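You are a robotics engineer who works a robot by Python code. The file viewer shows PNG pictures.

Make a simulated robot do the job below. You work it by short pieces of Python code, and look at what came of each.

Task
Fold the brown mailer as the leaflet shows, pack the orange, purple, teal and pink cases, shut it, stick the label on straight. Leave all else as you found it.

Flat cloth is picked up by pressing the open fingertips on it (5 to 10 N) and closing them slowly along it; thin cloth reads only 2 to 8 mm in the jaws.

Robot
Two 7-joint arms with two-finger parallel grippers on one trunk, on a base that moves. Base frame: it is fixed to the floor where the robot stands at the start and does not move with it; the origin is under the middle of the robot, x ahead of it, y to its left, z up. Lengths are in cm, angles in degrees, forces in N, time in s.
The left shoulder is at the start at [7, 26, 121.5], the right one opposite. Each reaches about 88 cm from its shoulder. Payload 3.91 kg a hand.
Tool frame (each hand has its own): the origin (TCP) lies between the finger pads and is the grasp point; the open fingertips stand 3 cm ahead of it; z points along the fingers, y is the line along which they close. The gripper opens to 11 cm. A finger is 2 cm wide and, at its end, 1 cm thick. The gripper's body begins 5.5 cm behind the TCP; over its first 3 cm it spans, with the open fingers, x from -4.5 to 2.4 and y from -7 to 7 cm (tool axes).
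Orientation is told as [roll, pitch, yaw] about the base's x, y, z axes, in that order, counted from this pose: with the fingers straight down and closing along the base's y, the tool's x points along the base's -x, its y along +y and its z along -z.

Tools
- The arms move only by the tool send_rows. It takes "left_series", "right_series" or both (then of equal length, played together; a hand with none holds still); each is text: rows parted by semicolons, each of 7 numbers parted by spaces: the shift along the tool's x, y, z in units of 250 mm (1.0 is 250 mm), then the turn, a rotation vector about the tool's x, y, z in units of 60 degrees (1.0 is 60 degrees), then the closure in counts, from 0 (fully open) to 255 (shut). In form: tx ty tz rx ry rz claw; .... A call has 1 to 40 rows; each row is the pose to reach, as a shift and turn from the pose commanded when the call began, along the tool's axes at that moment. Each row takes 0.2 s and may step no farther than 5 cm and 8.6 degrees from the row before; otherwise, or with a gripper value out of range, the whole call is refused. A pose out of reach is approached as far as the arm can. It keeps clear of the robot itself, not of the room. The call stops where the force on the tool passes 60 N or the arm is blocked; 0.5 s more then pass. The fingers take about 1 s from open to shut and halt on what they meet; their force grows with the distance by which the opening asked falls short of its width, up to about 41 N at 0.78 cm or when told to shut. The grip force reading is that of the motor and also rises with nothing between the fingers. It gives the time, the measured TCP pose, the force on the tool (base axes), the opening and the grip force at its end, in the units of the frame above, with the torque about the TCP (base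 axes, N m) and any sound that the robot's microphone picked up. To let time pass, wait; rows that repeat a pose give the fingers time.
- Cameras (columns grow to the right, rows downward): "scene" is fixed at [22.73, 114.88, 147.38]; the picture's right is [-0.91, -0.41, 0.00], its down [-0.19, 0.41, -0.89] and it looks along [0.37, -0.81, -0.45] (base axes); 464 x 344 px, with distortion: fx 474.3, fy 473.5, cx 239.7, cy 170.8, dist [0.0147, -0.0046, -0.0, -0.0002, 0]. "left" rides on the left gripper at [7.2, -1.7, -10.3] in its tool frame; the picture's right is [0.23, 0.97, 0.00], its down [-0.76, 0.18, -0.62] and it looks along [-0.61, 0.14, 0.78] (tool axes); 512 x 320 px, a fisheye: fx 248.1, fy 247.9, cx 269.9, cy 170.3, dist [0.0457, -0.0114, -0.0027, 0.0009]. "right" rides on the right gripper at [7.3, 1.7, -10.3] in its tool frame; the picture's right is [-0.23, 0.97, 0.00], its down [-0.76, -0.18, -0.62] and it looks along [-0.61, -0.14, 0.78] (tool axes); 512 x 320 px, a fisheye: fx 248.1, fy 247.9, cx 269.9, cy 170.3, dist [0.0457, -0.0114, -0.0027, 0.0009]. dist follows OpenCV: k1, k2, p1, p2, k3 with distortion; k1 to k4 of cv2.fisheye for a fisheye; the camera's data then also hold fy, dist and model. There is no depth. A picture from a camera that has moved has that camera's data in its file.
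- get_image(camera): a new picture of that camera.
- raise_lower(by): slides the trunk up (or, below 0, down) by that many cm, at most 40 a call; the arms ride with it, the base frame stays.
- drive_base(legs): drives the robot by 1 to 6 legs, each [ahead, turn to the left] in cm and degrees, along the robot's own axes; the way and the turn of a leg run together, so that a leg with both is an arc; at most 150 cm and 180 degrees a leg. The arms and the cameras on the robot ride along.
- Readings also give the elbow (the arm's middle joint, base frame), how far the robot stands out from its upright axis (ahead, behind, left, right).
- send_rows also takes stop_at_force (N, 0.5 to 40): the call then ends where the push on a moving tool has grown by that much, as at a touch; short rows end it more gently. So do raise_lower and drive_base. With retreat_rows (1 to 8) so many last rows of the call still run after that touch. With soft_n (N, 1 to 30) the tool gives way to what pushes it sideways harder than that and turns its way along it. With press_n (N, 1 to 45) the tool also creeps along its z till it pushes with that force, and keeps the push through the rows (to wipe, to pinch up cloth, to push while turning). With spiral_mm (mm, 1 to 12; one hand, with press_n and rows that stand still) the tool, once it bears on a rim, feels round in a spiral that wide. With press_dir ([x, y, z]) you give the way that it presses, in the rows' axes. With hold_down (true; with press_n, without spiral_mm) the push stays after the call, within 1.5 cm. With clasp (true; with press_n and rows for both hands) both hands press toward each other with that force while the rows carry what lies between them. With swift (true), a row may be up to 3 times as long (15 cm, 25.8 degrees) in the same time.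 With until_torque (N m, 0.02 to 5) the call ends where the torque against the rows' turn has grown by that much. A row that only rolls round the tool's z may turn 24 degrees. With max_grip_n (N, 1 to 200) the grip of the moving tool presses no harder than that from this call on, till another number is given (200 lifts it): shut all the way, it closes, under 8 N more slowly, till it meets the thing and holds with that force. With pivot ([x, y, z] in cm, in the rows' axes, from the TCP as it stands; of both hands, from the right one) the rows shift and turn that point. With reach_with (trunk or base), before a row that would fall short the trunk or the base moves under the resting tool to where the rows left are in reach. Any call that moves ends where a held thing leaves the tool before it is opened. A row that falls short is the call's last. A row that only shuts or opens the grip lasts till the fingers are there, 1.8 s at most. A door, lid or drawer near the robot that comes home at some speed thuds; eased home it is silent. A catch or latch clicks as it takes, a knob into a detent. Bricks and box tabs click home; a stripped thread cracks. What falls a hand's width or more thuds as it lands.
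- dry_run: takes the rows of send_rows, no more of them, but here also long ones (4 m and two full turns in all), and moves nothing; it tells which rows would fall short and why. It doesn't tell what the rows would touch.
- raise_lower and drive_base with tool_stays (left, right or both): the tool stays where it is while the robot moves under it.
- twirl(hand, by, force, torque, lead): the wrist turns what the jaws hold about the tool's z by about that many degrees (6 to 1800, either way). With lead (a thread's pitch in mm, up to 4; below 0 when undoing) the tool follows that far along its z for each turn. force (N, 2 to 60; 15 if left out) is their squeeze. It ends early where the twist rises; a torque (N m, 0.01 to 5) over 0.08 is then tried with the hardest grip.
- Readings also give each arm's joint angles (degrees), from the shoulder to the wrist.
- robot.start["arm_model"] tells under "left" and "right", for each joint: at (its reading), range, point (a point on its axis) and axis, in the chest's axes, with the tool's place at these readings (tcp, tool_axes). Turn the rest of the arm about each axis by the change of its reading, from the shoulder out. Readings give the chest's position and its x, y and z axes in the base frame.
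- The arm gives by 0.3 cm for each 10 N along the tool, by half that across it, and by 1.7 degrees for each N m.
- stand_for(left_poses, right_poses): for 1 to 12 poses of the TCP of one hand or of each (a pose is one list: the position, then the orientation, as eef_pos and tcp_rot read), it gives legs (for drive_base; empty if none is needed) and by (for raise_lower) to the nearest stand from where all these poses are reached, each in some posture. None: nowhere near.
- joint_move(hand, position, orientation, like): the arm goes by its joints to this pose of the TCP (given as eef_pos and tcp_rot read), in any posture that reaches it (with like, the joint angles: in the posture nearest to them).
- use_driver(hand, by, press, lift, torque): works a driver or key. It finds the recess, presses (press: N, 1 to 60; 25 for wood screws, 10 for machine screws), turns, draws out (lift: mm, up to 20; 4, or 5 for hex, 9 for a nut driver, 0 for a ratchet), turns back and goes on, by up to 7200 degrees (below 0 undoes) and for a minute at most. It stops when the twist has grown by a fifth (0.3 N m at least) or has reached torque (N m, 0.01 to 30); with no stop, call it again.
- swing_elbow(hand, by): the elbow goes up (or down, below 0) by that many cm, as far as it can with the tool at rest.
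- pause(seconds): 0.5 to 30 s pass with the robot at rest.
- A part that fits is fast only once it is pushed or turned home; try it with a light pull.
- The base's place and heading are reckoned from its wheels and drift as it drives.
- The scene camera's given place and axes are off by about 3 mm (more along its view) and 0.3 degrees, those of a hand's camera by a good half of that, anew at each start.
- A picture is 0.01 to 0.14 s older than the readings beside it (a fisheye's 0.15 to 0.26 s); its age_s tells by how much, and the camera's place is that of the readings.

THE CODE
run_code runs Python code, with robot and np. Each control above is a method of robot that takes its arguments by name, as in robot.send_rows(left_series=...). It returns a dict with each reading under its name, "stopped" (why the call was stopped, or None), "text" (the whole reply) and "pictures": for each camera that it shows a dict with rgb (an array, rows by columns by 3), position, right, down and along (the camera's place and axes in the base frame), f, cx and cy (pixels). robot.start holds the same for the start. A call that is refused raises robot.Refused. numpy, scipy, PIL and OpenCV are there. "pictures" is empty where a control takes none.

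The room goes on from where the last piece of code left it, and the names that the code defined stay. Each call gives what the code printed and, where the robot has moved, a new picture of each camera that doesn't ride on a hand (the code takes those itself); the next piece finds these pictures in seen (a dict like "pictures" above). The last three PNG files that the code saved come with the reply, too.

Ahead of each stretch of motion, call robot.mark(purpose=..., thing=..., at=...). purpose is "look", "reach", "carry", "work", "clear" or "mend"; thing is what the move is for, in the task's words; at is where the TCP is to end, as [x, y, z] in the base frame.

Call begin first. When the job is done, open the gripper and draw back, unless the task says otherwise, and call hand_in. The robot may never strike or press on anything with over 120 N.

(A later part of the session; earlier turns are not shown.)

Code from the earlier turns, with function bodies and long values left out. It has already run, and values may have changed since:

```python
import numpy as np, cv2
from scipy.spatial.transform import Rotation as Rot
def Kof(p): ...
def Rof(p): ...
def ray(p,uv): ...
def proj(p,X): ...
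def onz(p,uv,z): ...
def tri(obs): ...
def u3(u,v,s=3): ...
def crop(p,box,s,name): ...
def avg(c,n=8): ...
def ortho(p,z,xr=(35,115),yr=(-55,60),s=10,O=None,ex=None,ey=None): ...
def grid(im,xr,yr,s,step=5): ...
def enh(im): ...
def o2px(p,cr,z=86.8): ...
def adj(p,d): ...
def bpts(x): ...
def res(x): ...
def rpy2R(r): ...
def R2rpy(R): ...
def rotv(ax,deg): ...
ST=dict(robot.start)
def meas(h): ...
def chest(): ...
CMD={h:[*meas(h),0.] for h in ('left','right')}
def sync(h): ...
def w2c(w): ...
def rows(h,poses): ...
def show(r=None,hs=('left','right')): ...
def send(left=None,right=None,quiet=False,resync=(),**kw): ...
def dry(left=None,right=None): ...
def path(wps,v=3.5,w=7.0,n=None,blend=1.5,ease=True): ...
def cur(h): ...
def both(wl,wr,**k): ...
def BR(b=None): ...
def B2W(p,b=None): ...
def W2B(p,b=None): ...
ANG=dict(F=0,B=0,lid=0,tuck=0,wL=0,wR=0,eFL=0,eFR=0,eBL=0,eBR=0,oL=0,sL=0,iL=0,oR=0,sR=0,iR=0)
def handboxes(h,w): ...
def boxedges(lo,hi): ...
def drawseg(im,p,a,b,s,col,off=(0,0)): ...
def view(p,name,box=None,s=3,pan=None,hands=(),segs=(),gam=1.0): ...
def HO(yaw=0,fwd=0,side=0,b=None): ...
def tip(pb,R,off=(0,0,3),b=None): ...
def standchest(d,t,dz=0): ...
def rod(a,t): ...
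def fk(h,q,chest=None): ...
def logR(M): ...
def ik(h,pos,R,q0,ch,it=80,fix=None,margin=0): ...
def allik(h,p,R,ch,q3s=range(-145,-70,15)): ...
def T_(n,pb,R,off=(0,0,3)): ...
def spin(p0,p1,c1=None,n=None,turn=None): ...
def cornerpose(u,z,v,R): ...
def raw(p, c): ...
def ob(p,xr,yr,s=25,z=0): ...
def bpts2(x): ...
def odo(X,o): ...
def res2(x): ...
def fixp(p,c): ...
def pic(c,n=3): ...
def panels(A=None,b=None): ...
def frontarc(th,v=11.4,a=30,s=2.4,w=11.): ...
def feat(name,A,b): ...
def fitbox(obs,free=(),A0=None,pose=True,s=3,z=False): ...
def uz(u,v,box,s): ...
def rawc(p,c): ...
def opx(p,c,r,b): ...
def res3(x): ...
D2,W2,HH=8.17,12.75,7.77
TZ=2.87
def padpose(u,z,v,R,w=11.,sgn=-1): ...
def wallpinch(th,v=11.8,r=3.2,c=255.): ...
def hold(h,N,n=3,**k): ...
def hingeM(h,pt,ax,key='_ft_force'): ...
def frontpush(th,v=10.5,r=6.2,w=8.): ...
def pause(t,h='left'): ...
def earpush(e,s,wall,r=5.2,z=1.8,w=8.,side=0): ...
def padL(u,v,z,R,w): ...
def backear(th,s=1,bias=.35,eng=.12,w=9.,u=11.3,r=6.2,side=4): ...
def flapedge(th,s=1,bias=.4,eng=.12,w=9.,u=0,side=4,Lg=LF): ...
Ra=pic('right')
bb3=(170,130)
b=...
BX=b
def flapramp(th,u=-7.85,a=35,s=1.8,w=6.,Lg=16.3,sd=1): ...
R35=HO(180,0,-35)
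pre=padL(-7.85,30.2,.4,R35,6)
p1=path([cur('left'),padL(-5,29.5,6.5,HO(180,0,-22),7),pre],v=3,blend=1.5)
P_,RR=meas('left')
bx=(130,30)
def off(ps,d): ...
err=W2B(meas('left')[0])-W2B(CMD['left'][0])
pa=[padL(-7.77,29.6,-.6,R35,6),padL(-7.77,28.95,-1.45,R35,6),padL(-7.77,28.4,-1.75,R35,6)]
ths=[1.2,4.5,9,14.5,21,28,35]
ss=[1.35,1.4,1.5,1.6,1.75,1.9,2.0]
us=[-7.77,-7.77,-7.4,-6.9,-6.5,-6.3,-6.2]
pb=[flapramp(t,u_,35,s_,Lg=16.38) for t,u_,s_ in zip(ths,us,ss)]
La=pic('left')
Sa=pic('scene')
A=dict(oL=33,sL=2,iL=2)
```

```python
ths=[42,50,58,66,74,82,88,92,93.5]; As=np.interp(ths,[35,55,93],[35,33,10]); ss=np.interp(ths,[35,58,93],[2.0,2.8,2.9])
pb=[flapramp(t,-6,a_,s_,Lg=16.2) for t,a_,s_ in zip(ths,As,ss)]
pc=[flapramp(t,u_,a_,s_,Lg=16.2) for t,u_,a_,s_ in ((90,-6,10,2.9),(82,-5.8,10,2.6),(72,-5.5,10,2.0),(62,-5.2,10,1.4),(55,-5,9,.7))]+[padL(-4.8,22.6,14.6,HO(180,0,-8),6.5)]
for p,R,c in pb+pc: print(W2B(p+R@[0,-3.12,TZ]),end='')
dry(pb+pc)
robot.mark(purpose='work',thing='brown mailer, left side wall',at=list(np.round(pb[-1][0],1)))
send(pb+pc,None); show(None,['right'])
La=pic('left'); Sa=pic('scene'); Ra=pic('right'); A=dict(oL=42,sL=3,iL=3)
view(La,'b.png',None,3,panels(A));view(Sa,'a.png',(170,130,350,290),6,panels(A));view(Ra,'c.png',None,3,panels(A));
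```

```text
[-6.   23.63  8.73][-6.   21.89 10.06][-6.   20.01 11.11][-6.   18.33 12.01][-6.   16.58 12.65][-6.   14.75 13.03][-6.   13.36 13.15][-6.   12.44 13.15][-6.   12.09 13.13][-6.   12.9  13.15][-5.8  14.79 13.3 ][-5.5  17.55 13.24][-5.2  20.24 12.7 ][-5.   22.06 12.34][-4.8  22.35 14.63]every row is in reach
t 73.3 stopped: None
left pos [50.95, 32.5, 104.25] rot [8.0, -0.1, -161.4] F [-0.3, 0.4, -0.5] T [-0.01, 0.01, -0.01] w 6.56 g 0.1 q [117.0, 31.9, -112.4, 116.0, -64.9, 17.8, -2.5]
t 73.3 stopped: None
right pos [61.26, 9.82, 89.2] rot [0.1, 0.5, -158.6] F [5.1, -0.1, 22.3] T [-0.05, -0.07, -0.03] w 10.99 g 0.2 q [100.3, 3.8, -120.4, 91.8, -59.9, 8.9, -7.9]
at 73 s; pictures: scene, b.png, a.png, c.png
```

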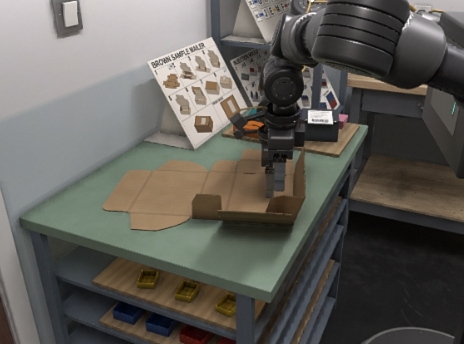

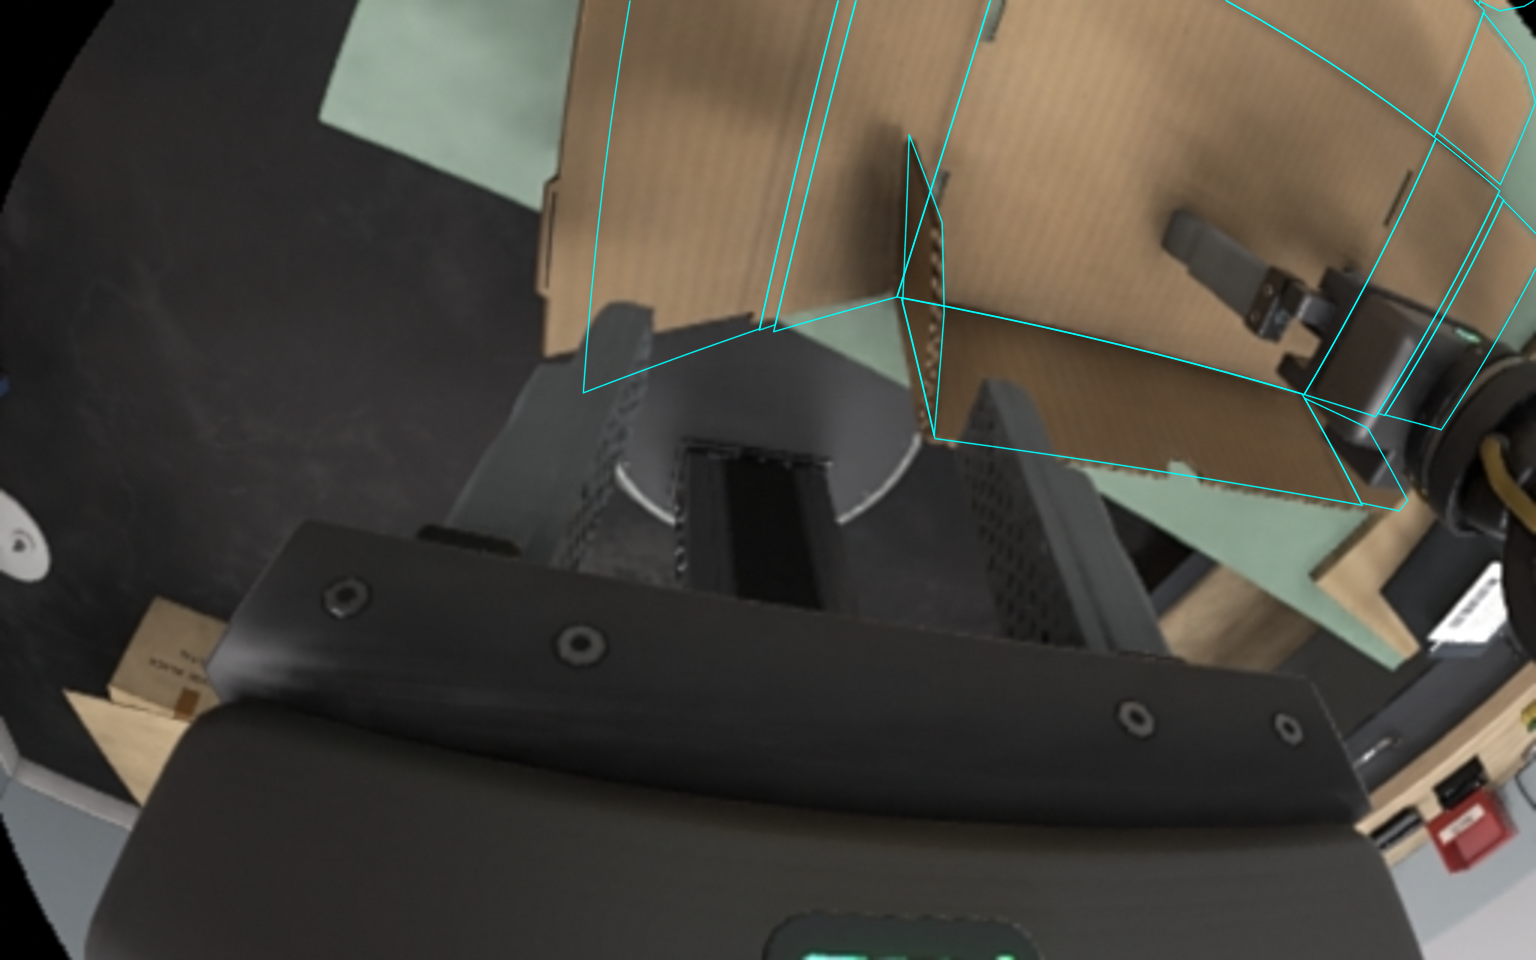

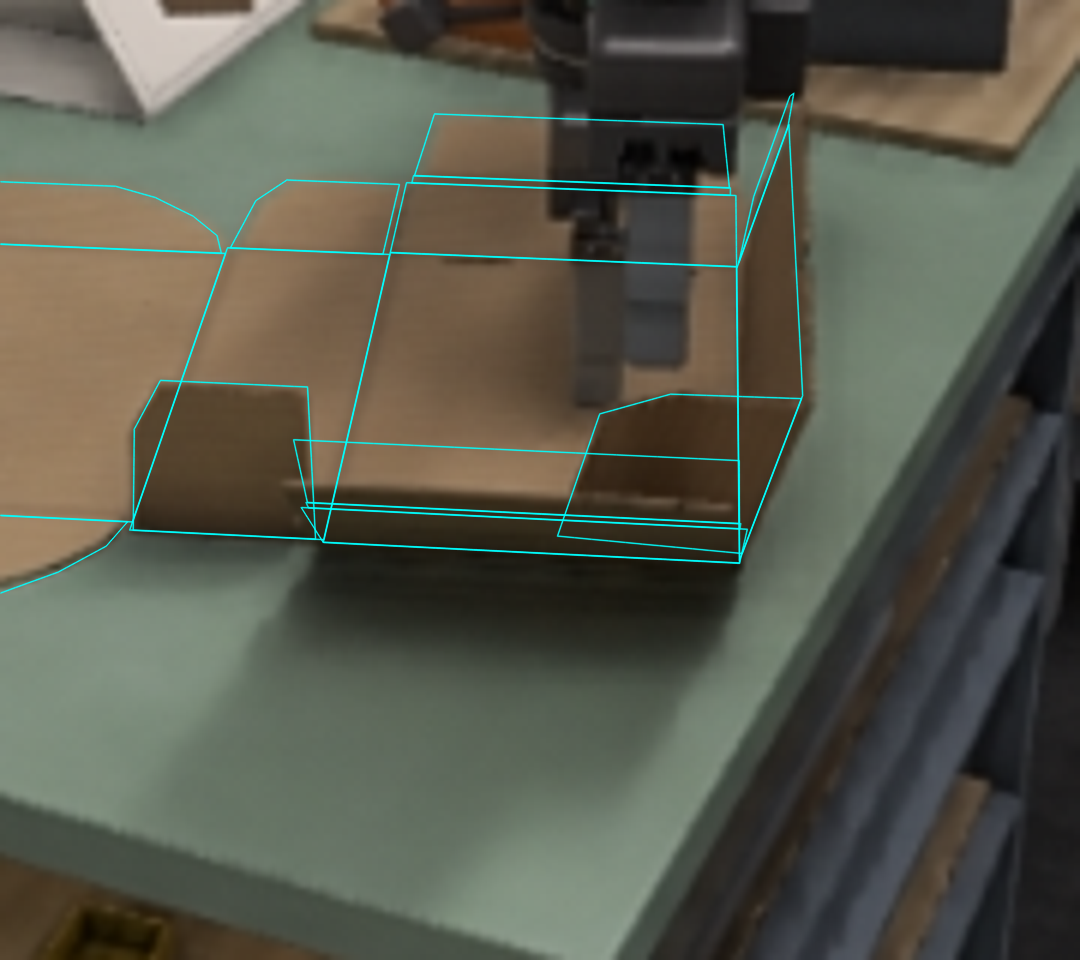

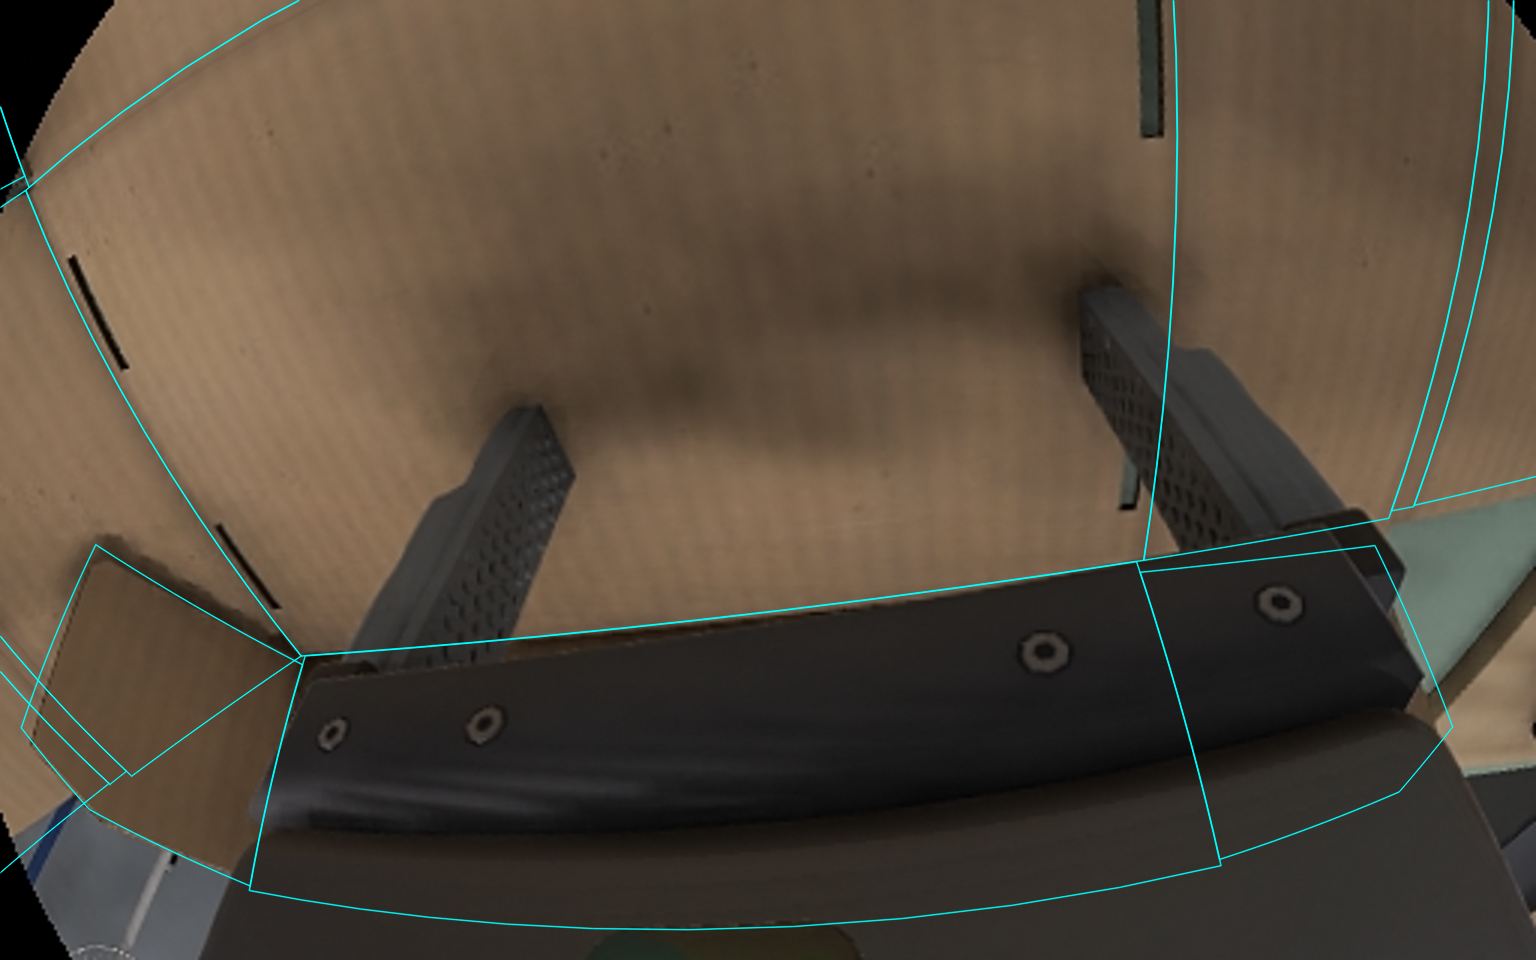

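```python
b,A=fitbox([(La,'iL:3',u3(545,357)),(La,'oL:3',u3(752,318)),(Sa,'iL:2',uz(287,483,bb3,6)),(La,'F:2',u3(928,440)),(Sa,'F:2',uz(812,402,bb3,6)),(Ra,'eFL:1',u3(103,553)),(La,'eFL:1',u3(908,135))],['oL','sL','F','eFL'],dict(oL=40,sL=2,iL=0),pose=False)
ANG.update({k:A[k] for k in ('oL','sL','F','eFL')})
# simple clearance check of hand boxes against card panels
def polypts(q,st=.5):
    out=[]
    for i in range(1,len(q)-1):
        a,b_,c=q[0],q[i],q[i+1]; n=int(max(np.linalg.norm(b_-a),np.linalg.norm(c-a),np.linalg.norm(c-b_))/st)+1
        I,J=np.meshgrid(np.arange(n+1),np.arange(n+1)); m=I+J<=n; out.append(a+np.outer(I[m]/n,b_-a)+np.outer(J[m]/n,c-a))
    return np.vstack(out)
def handboxes(h,w):
    sy=-1 if h=='left' else 1; g=w/2+.12
    return {'tip+':((-1,g,0),(1,g+.95,TZ)),'tip-':((-1,-g-.95,0),(1,-g,TZ)),'fin+':((-1.15,g,-5.5),(1.15,g+1.5,0)),'fin-':((-1.15,-g-1.5,-5.5),(1.15,-g,0)),
      'rail':((-2.4,-max(5.8,g+1.6),-10.3),(2.4,max(5.8,g+1.6),-5.5)),'bump':((-4.6,-3,-10),(0,3,-6.3)),'flange':((-3.7,-3.7,-14.5),(3.7,3.7,-10.3)),
      'cam':((6.3,sy*2-1.7,-13.2),(10,sy*2+1.7,-9.6)),'arm':((3,sy*1.2-1.3,-14),(7.5,sy*1.2+1.3,-11.5)),'wrist':((-4.5,-4.8,-23.5),(4.5,4.8,-14.5))}
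def clear(h,pose,A=None,b=None,thr=1.0,skip=(),extra=None):
    p,R,c=pose; w=11*(1-c/255); out=[]; pts={n:polypts(q) for n,q in panels(A,b).items() if n not in skip}; pts.update(extra or {})
    for n,X in pts.items():
        Y_=(X-p)@R
        for k,(lo,hi) in handboxes(h,w).items():
            d=np.maximum(np.array(lo)-Y_,Y_-np.array(hi)); sd=np.where((d<0).all(1),d.max(1),np.linalg.norm(np.maximum(d,0),axis=1)).min()-.15
            if sd<thr: out.append(f'{k}/{n}:{sd:.1f}')
    return out
def handpts(h,pose):
    p,R,c=pose; out=[]
    for lo,hi in handboxes(h,11*(1-c/255)).values():
        for a,b_ in boxedges(lo,hi): out.append(np.linspace(a,b_,12))
    return np.vstack(out)@R.T+p
RHL=HO(180,0)
holdL=(tip((-2.6,4.8,0),RHL,(0,0,TZ)),RHL,w2c(10))
for Bv in (0,45,75,90,93): print(Bv,clear('left',holdL,dict(B=Bv,F=90 if Bv==0 else 75),thr=1.5,skip=['base']))
```

```text
shift [0. 0. 0.] dyaw 0.0 {'oL': np.float64(33.9), 'sL': np.float64(8.8), 'F': np.float64(73.5), 'eFL': np.float64(72.0)} res [-0.1  1.5  0.  -0.1  0.4  1.6  1.4  0.5 -0.8 -0.9 -3.3 -1.   0.5  0.7]
0 []
45 []
75 []
90 ['cam/lid:0.6']
93 ['cam/lid:-0.2']
at 73 s; pictures: none, as the robot has not moved
```

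```python
from scipy.spatial import cKDTree
def hh(pl,pr): return [round(float(cKDTree(handpts('left',a)).query(handpts('right',b_))[0].min()),1) for a,b_ in zip(pl,pr)]
sync('right')
holdL=(tip((-3.3,4.8,0),RHL,(0,0,TZ)),RHL,w2c(10))
R90=HO(90,0)
def padR(u,z,v,R,w): return padpose(u,z,v,R,w,1)
preE=padR(-11.6,2.0,-18.6,R90,8)
wr=[cur('right'),(cur('right')[0]+BR()@[0,-.3,3],HO(178),0.),(B2W([-3,-10,11.5]),HO(150),w2c(9.5)),(B2W([-7.4,-18.6,12.6]),HO(95),w2c(8)),(B2W([-7.45,-18.6,10.5]),HO(90),w2c(8)),preE]
wl=[cur('left'),(B2W([-4,17,16.5]),HO(180,0,-6),w2c(7)),(B2W([-3.3,6.5,13.5]),RHL,w2c(9)),(holdL[0]+[0,0,6.5],RHL,w2c(10)),(holdL[0]+[0,0,.5],RHL,w2c(10))]
pl,pr=both(wl,wr,v=3.2,w=7.8,blend=1.2); print(len(pl)); print(hh(pl,pr))
for a,b_ in zip(pl,pr): print(clear('left',a,thr=.8,skip=['base']),clear('right',b_,thr=.8,skip=['base']))
es=[5,20,35,50,65,80,95,108,120,132,144,155,162,165]; ws=np.interp(es,[0,20,80,110,145,165],[78,84,84,73,69,68])
pe=[padR(-10.2,1.9,-18.6,R90,8)]+[earpush(e,-1,w_,side=8*e/165) for e,w_ in zip(es,ws)]
dry(pl+[pl[-1]]*len(pe),pr+pe); print(hh([holdL]*len(pe),pe))
```

```text
16
[12.2, 11.1, 10.7, 10.3, 10.1, 9.9, 9.5, 9.0, 9.1, 9.5, 10.1, 11.0, 11.9, 12.1, 12.1, 12.1]
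[] []
[] []
[] []
[] []
[] []
[] []
[] []
[] []
[] []
[] []
[] []
[] []
[] []
[] ['tip+/eFR:0.7']
[] ['tip+/eFR:0.8', 'fin+/eFR:0.7']
[] ['fin+/eFR:0.7']
every row is in reach
[12.1, 12.3, 12.1, 11.7, 10.9, 9.9, 8.7, 7.5, 6.4, 5.5, 4.7, 4.1, 3.6, 3.4, 3.4]
at 73 s; pictures: scene
```

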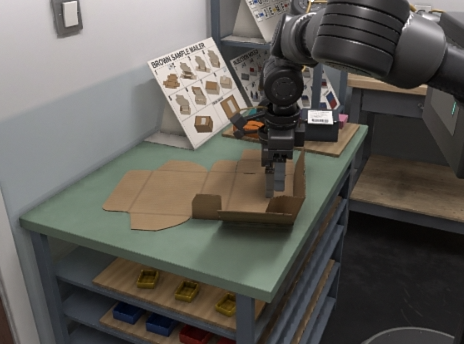

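```python
preE=padR(-12.1,2.0,-18.6,R90,8)
wr=[cur('right'),(cur('right')[0]+BR()@[0,-.3,3],HO(178),0.),(B2W([-3,-10,11.5]),HO(150),w2c(9.5)),(B2W([-7.9,-18.6,12.6]),HO(95),w2c(8)),(B2W([-7.95,-18.6,10.5]),HO(90),w2c(8)),preE]
pl,pr=both(wl,wr,v=3.2,w=7.8,blend=1.2)
robot.mark(purpose='reach',thing='brown mailer, front right ear',at=list(np.round(preE[0],1)))
send(pl,pr)
robot.mark(purpose='work',thing='brown mailer',at=list(np.round(holdL[0],1)))
hold('left',25,4)
La=pic('left'); Sa=pic('scene'); Ra=pic('right')
view(La,'b.png',None,3,panels());view(Sa,'a.png',(170,130,350,290),6,panels());view(Ra,'c.png',None,3,panels());
```

```text
t 77.7 stopped: None
left pos [56.92, 18.49, 89.65] rot [-0.1, 0.3, -161.3] F [-0.4, -0.3, 0.1] T [-0.02, 0.0, 0.0] w 10.05 g 0.0 q [100.7, 1.5, -118.4, 93.7, -61.3, 8.8, 4.6]
right pos [59.81, -4.98, 90.27] rot [0.6, 0.0, 108.6] F [-0.1, 1.0, -0.3] T [-0.01, 0.01, -0.01] w 8.0 g 0.0 q [99.8, 27.3, -115.1, 114.7, -67.7, 0.1, 82.7]
t 78.7 stopped: None
left pos [56.97, 18.77, 89.31] rot [0.1, 0.4, -161.2] F [0.2, 2.9, 24.2] T [0.0, 0.1, -0.03] w 10.05 g 0.1 q [100.1, 1.5, -118.7, 93.2, -61.2, 8.4, 4.1]
at 79 s; pictures: scene, b.png, a.png, c.png
```

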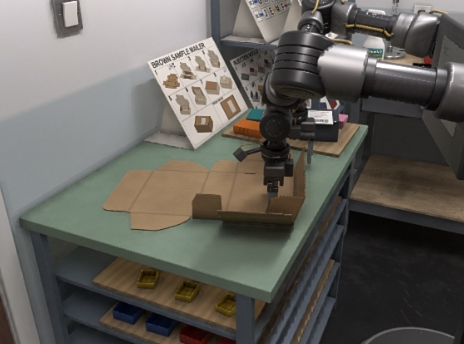

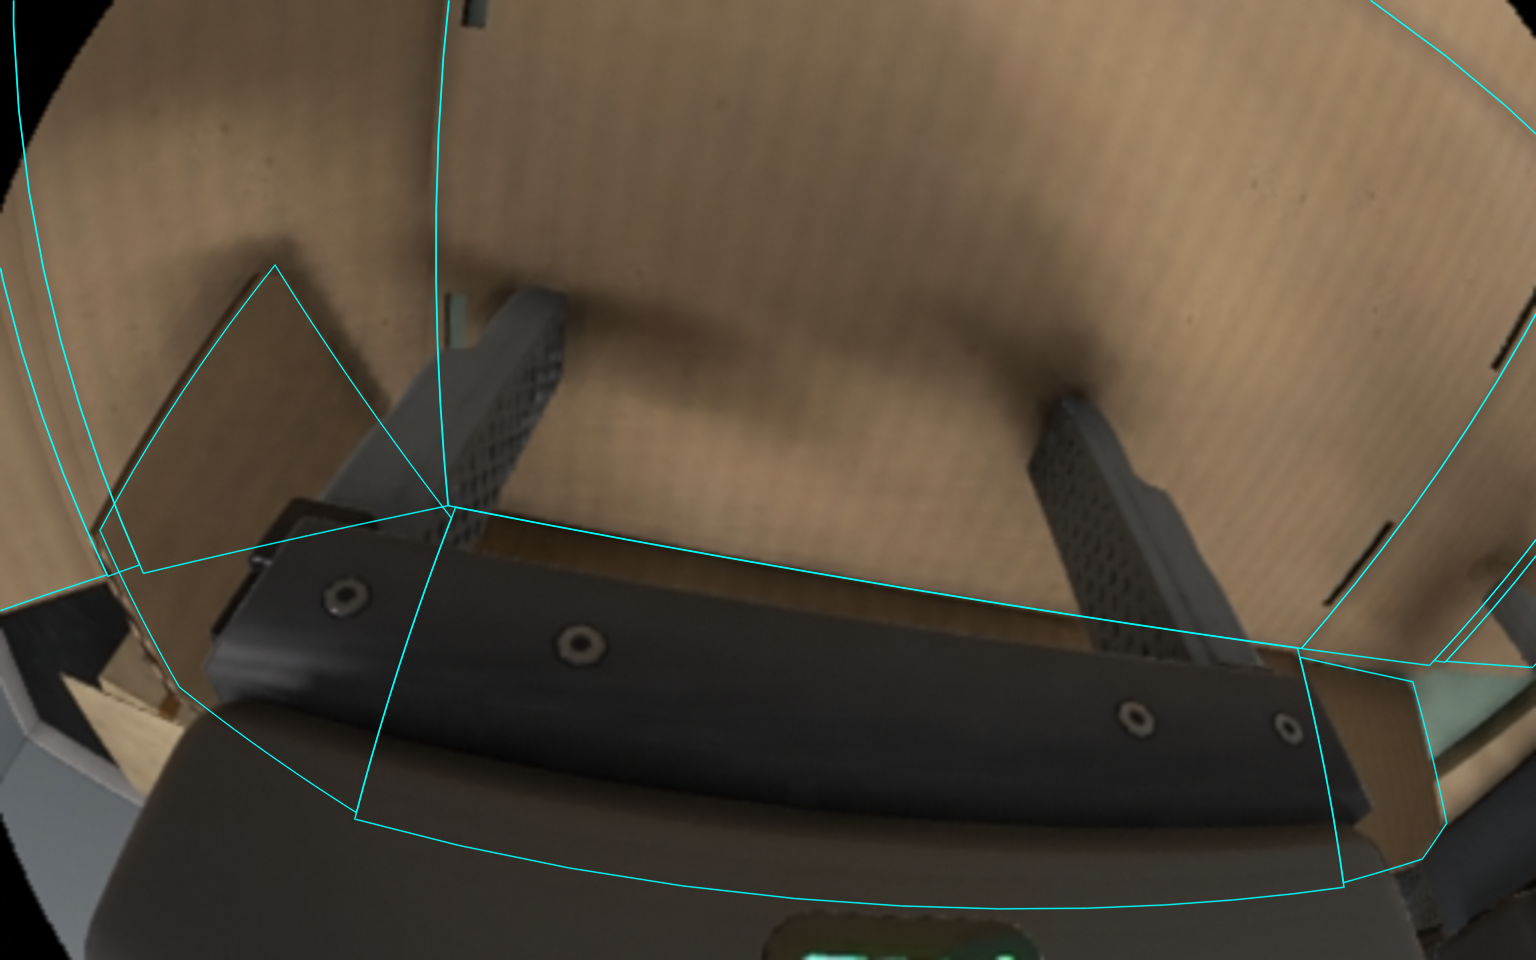

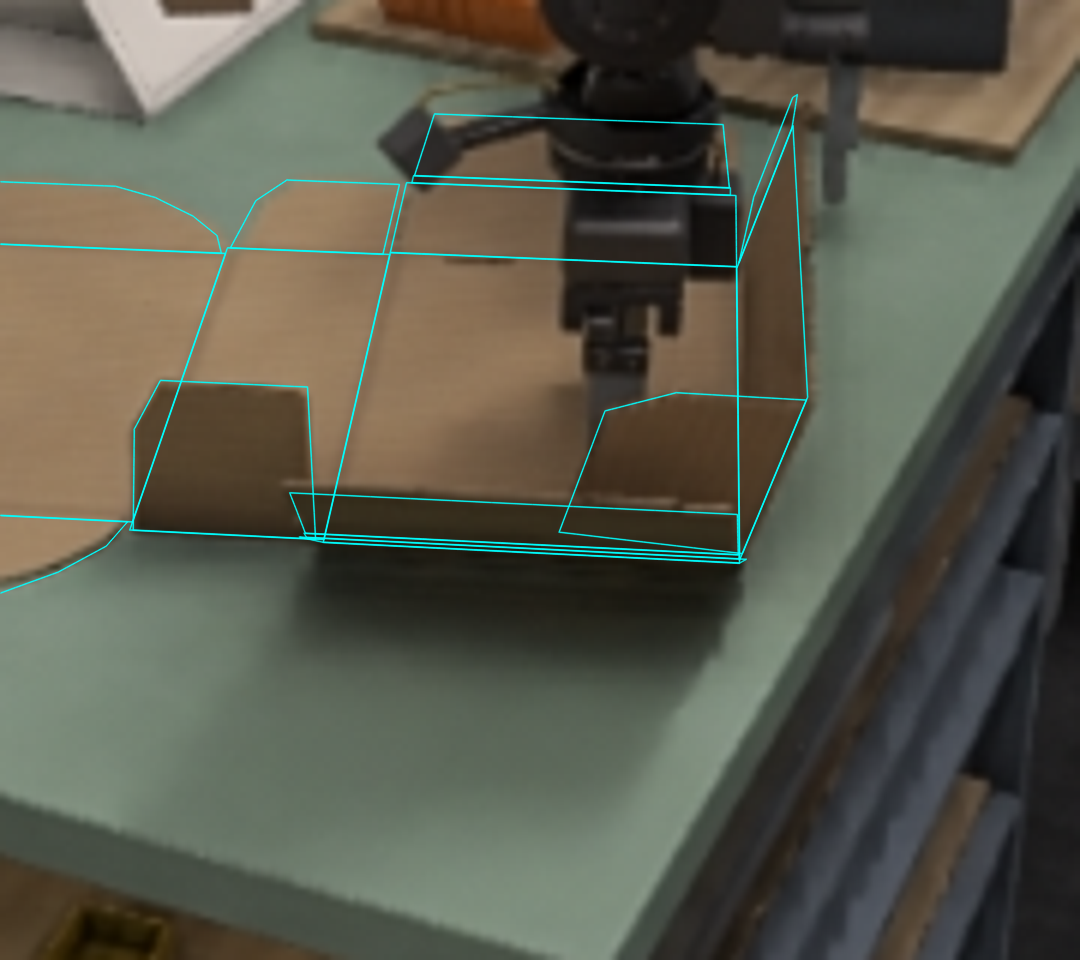

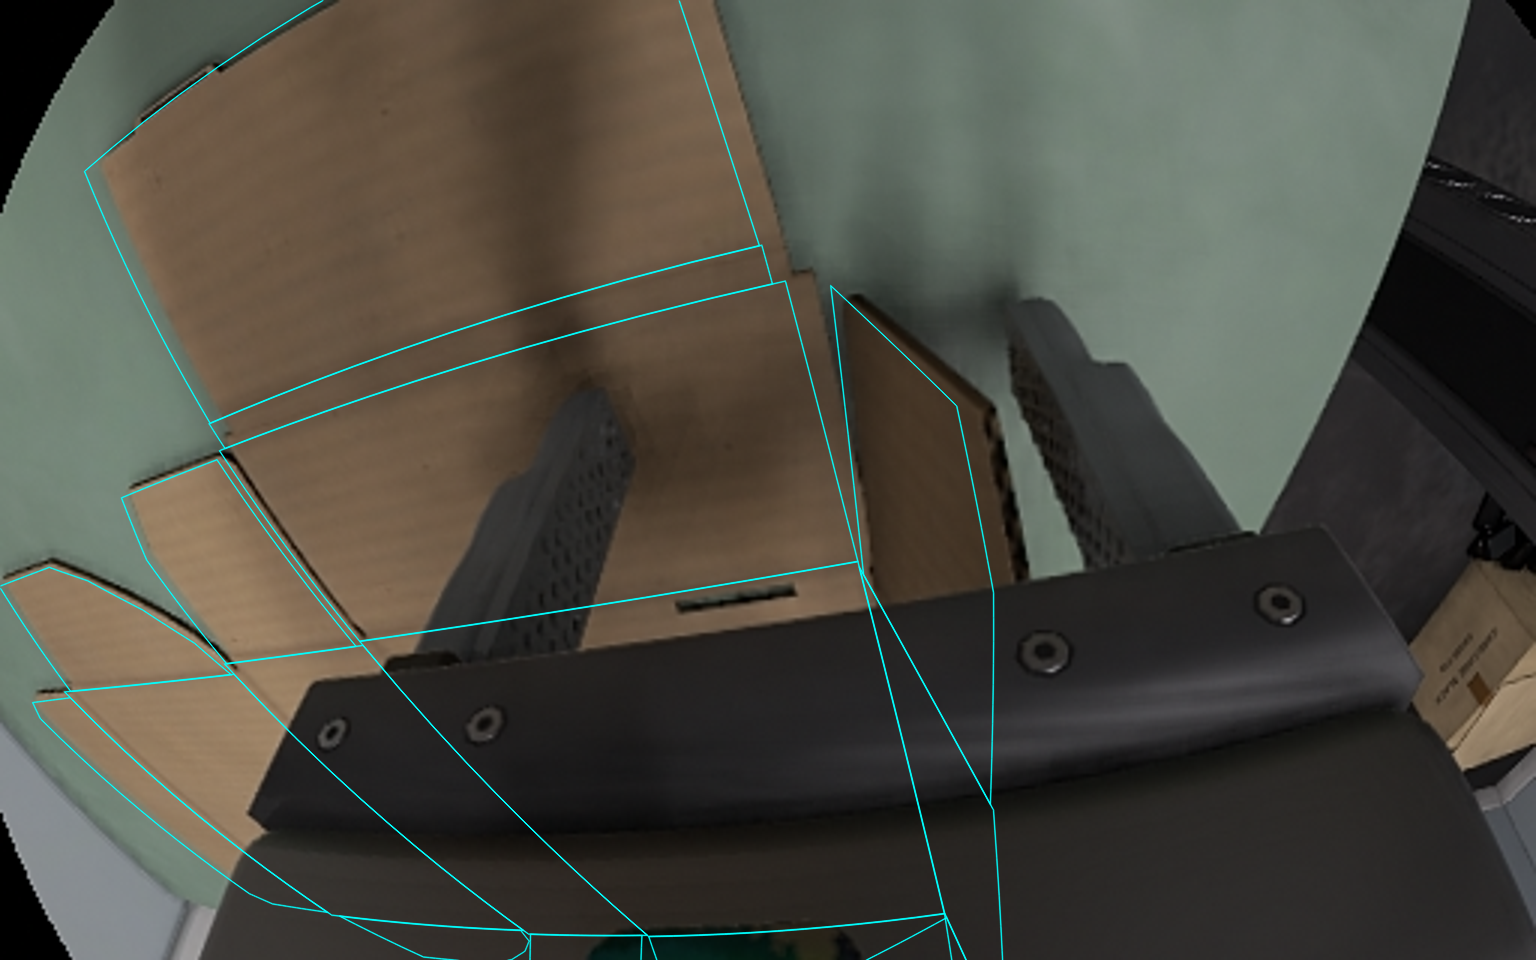

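```python
def sync(h,load=True):
    P_,RR=meas(h); F=np.array(ST[h+'_ft_force'],float); T=np.array(ST[h+'_torque'],float)
    if load and np.linalg.norm(F)>3:
        f=RR.T@F; P_=P_-RR@(f*[.015,.015,.03]); RR=Rot.from_rotvec(np.radians(-1.7*T)).as_matrix()@RR
    CMD[h][0],CMD[h][1]=P_,RR
sync('right'); sync('left')
b,A=fitbox([(Ra,'sRF',u3(736,599)),(Ra,'iR:2',u3(103,165)),(Ra,'BR',u3(368,640)),(La,'sRF',u3(1359,563)),(La,'FL',u3(449,507)),(Sa,'eBL:0',uz(314,539,bb3,6)),(Sa,'sRB',uz(478,261,bb3,6))])
BX=b
pe=[padR(-10.3,1.8,-18.6,R90,8)]+[earpush(e,-1,w_,side=8*e/165) for e,w_ in zip(es,ws)]
robot.mark(purpose='work',thing='brown mailer, front right ear',at=list(np.round(pe[-1][0],1)))
send(None,pe); show(None,['left'])
La=pic('left'); Sa=pic('scene'); Ra=pic('right'); A=dict(F=68,eFR=165)
view(La,'b.png',None,3,panels(A));view(Ra,'c.png',None,3,panels(A));
```

```text
shift [-0.22  0.06  0.  ] dyaw -0.47 {} res [-0.5 -0.1 -3.3 -0.7 -0.6 -0.1 -1.9  1.5 -1.8  0.4  0.7 -0.  -0.3 -0.1]
t 82.8 stopped: None
right pos [61.77, 5.94, 91.32] rot [-0.3, -7.9, 108.1] F [1.5, -1.1, 1.0] T [0.0, 0.03, 0.01] w 8.0 g 0.2 q [97.0, 17.5, -109.5, 99.5, -63.9, 5.0, 80.0]
t 82.8 stopped: None
left pos [56.97, 18.77, 89.31] rot [0.1, 0.4, -161.2] F [-0.7, 1.6, 26.1] T [0.05, 0.13, -0.02] w 10.05 g 0.0 q [100.2, 1.5, -118.6, 93.2, -61.2, 8.4, 4.1]
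at 83 s; pictures: scene, b.png, c.png
```

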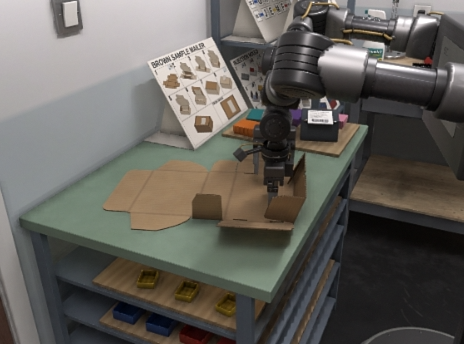

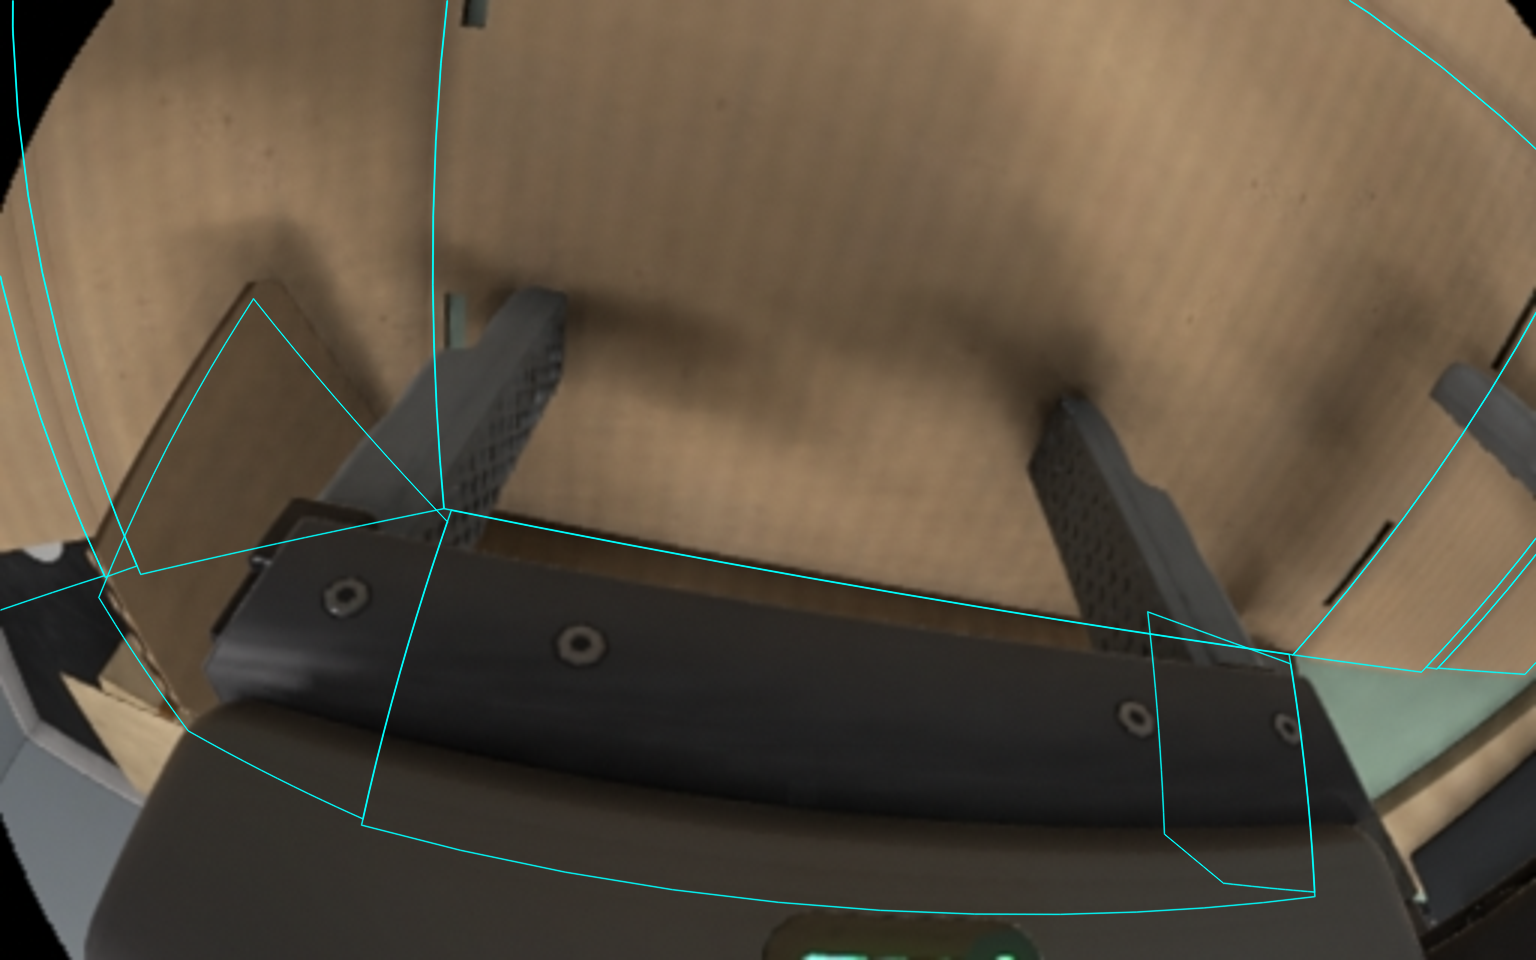

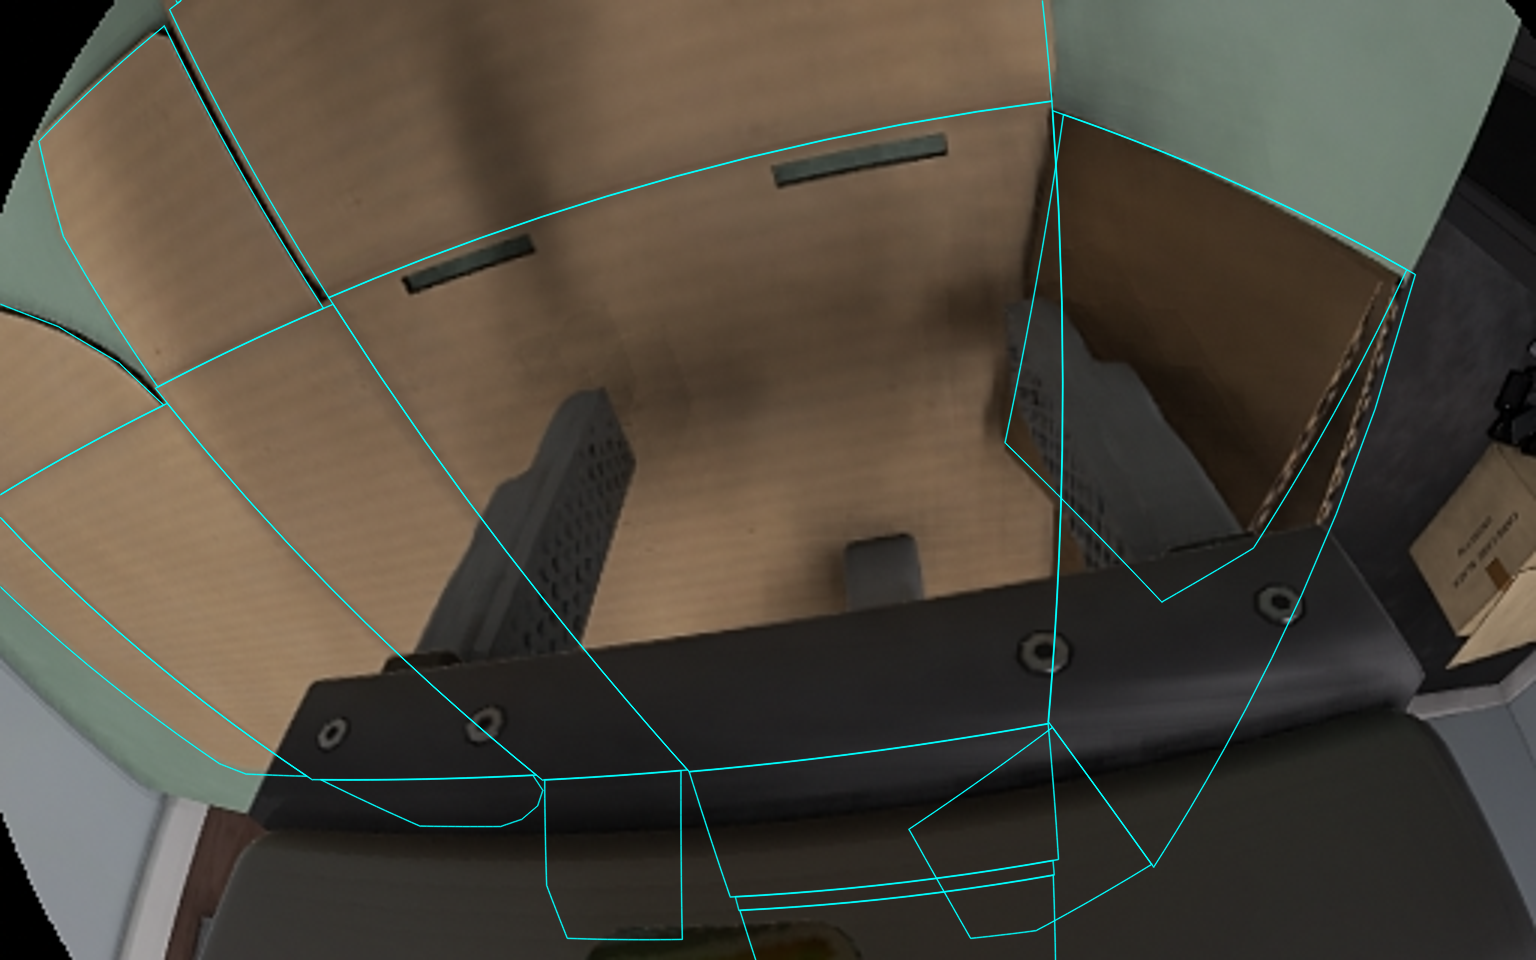

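```python
back=[earpush(e,-1,w_,side=8*e/165) for e,w_ in ((158,69),(142,70),(124,72),(106,73),(88,74))]
RBr=HO(180,0,4)
def padRR(u,v,z,R,w): return (tip((u,v,z),R,(0,(w/2+.12),TZ)),R,w2c(w))
preB=padRR(11.3,-20.95,-.05,RBr,9)
wp=[back[-1],(back[-1][0]+BR()@[0.5,-3.5,1.2],HO(105,0,4),w2c(8)),(B2W([6,-18.5,6.5]),HO(145,0,4),w2c(9)),(preB[0]+[0,0,2.0],HO(177,0,4),w2c(9)),preB]
p2=back+path(wp,v=3,w=7.8,blend=1.0)
for p,R,c in p2[-5:]: print(W2B(p+R@[0,4.62,TZ]),W2B(p+R@[0,-4.62,TZ]))
dry(None,p2)
robot.mark(purpose='reach',thing='brown mailer, back right ear',at=list(np.round(preB[0],1)))
send(None,p2); P_,RR=meas('right'); print('pad edge',W2B(P_+RR@[0,4.62,TZ]))
La=pic('left'); Sa=pic('scene'); Ra=pic('right'); ANG['eFR']=82
view(La,'b.png',None,3,panels());view(Sa,'a.png',(170,130,350,290),6,panels());view(Ra,'c.png',None,3,panels());
```

```text
[  6.81 -21.73   2.71] [ 10.03 -13.09   3.32]
[  8.58 -21.45   2.39] [ 10.67 -12.47   3.02]
[ 10.33 -21.11   2.01] [ 11.28 -11.94   2.65]
[ 11.14 -20.96   0.86] [ 11.39 -11.75   1.5 ]
[ 11.3  -20.95  -0.05] [ 11.3  -11.73   0.59]
every row is in reach
t 87.0 stopped: None
right pos [77.46, 3.13, 89.57] rot [-4.1, -0.1, -161.9] F [0.1, -0.3, -0.1] T [0.0, 0.0, -0.03] w 8.99 g 0.1 q [97.6, 8.3, -127.4, 59.1, -57.8, 27.1, -36.0]
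pad edge [ 11.69 -20.93  -0.06]
at 87 s; pictures: scene, b.png, a.png, c.png
```

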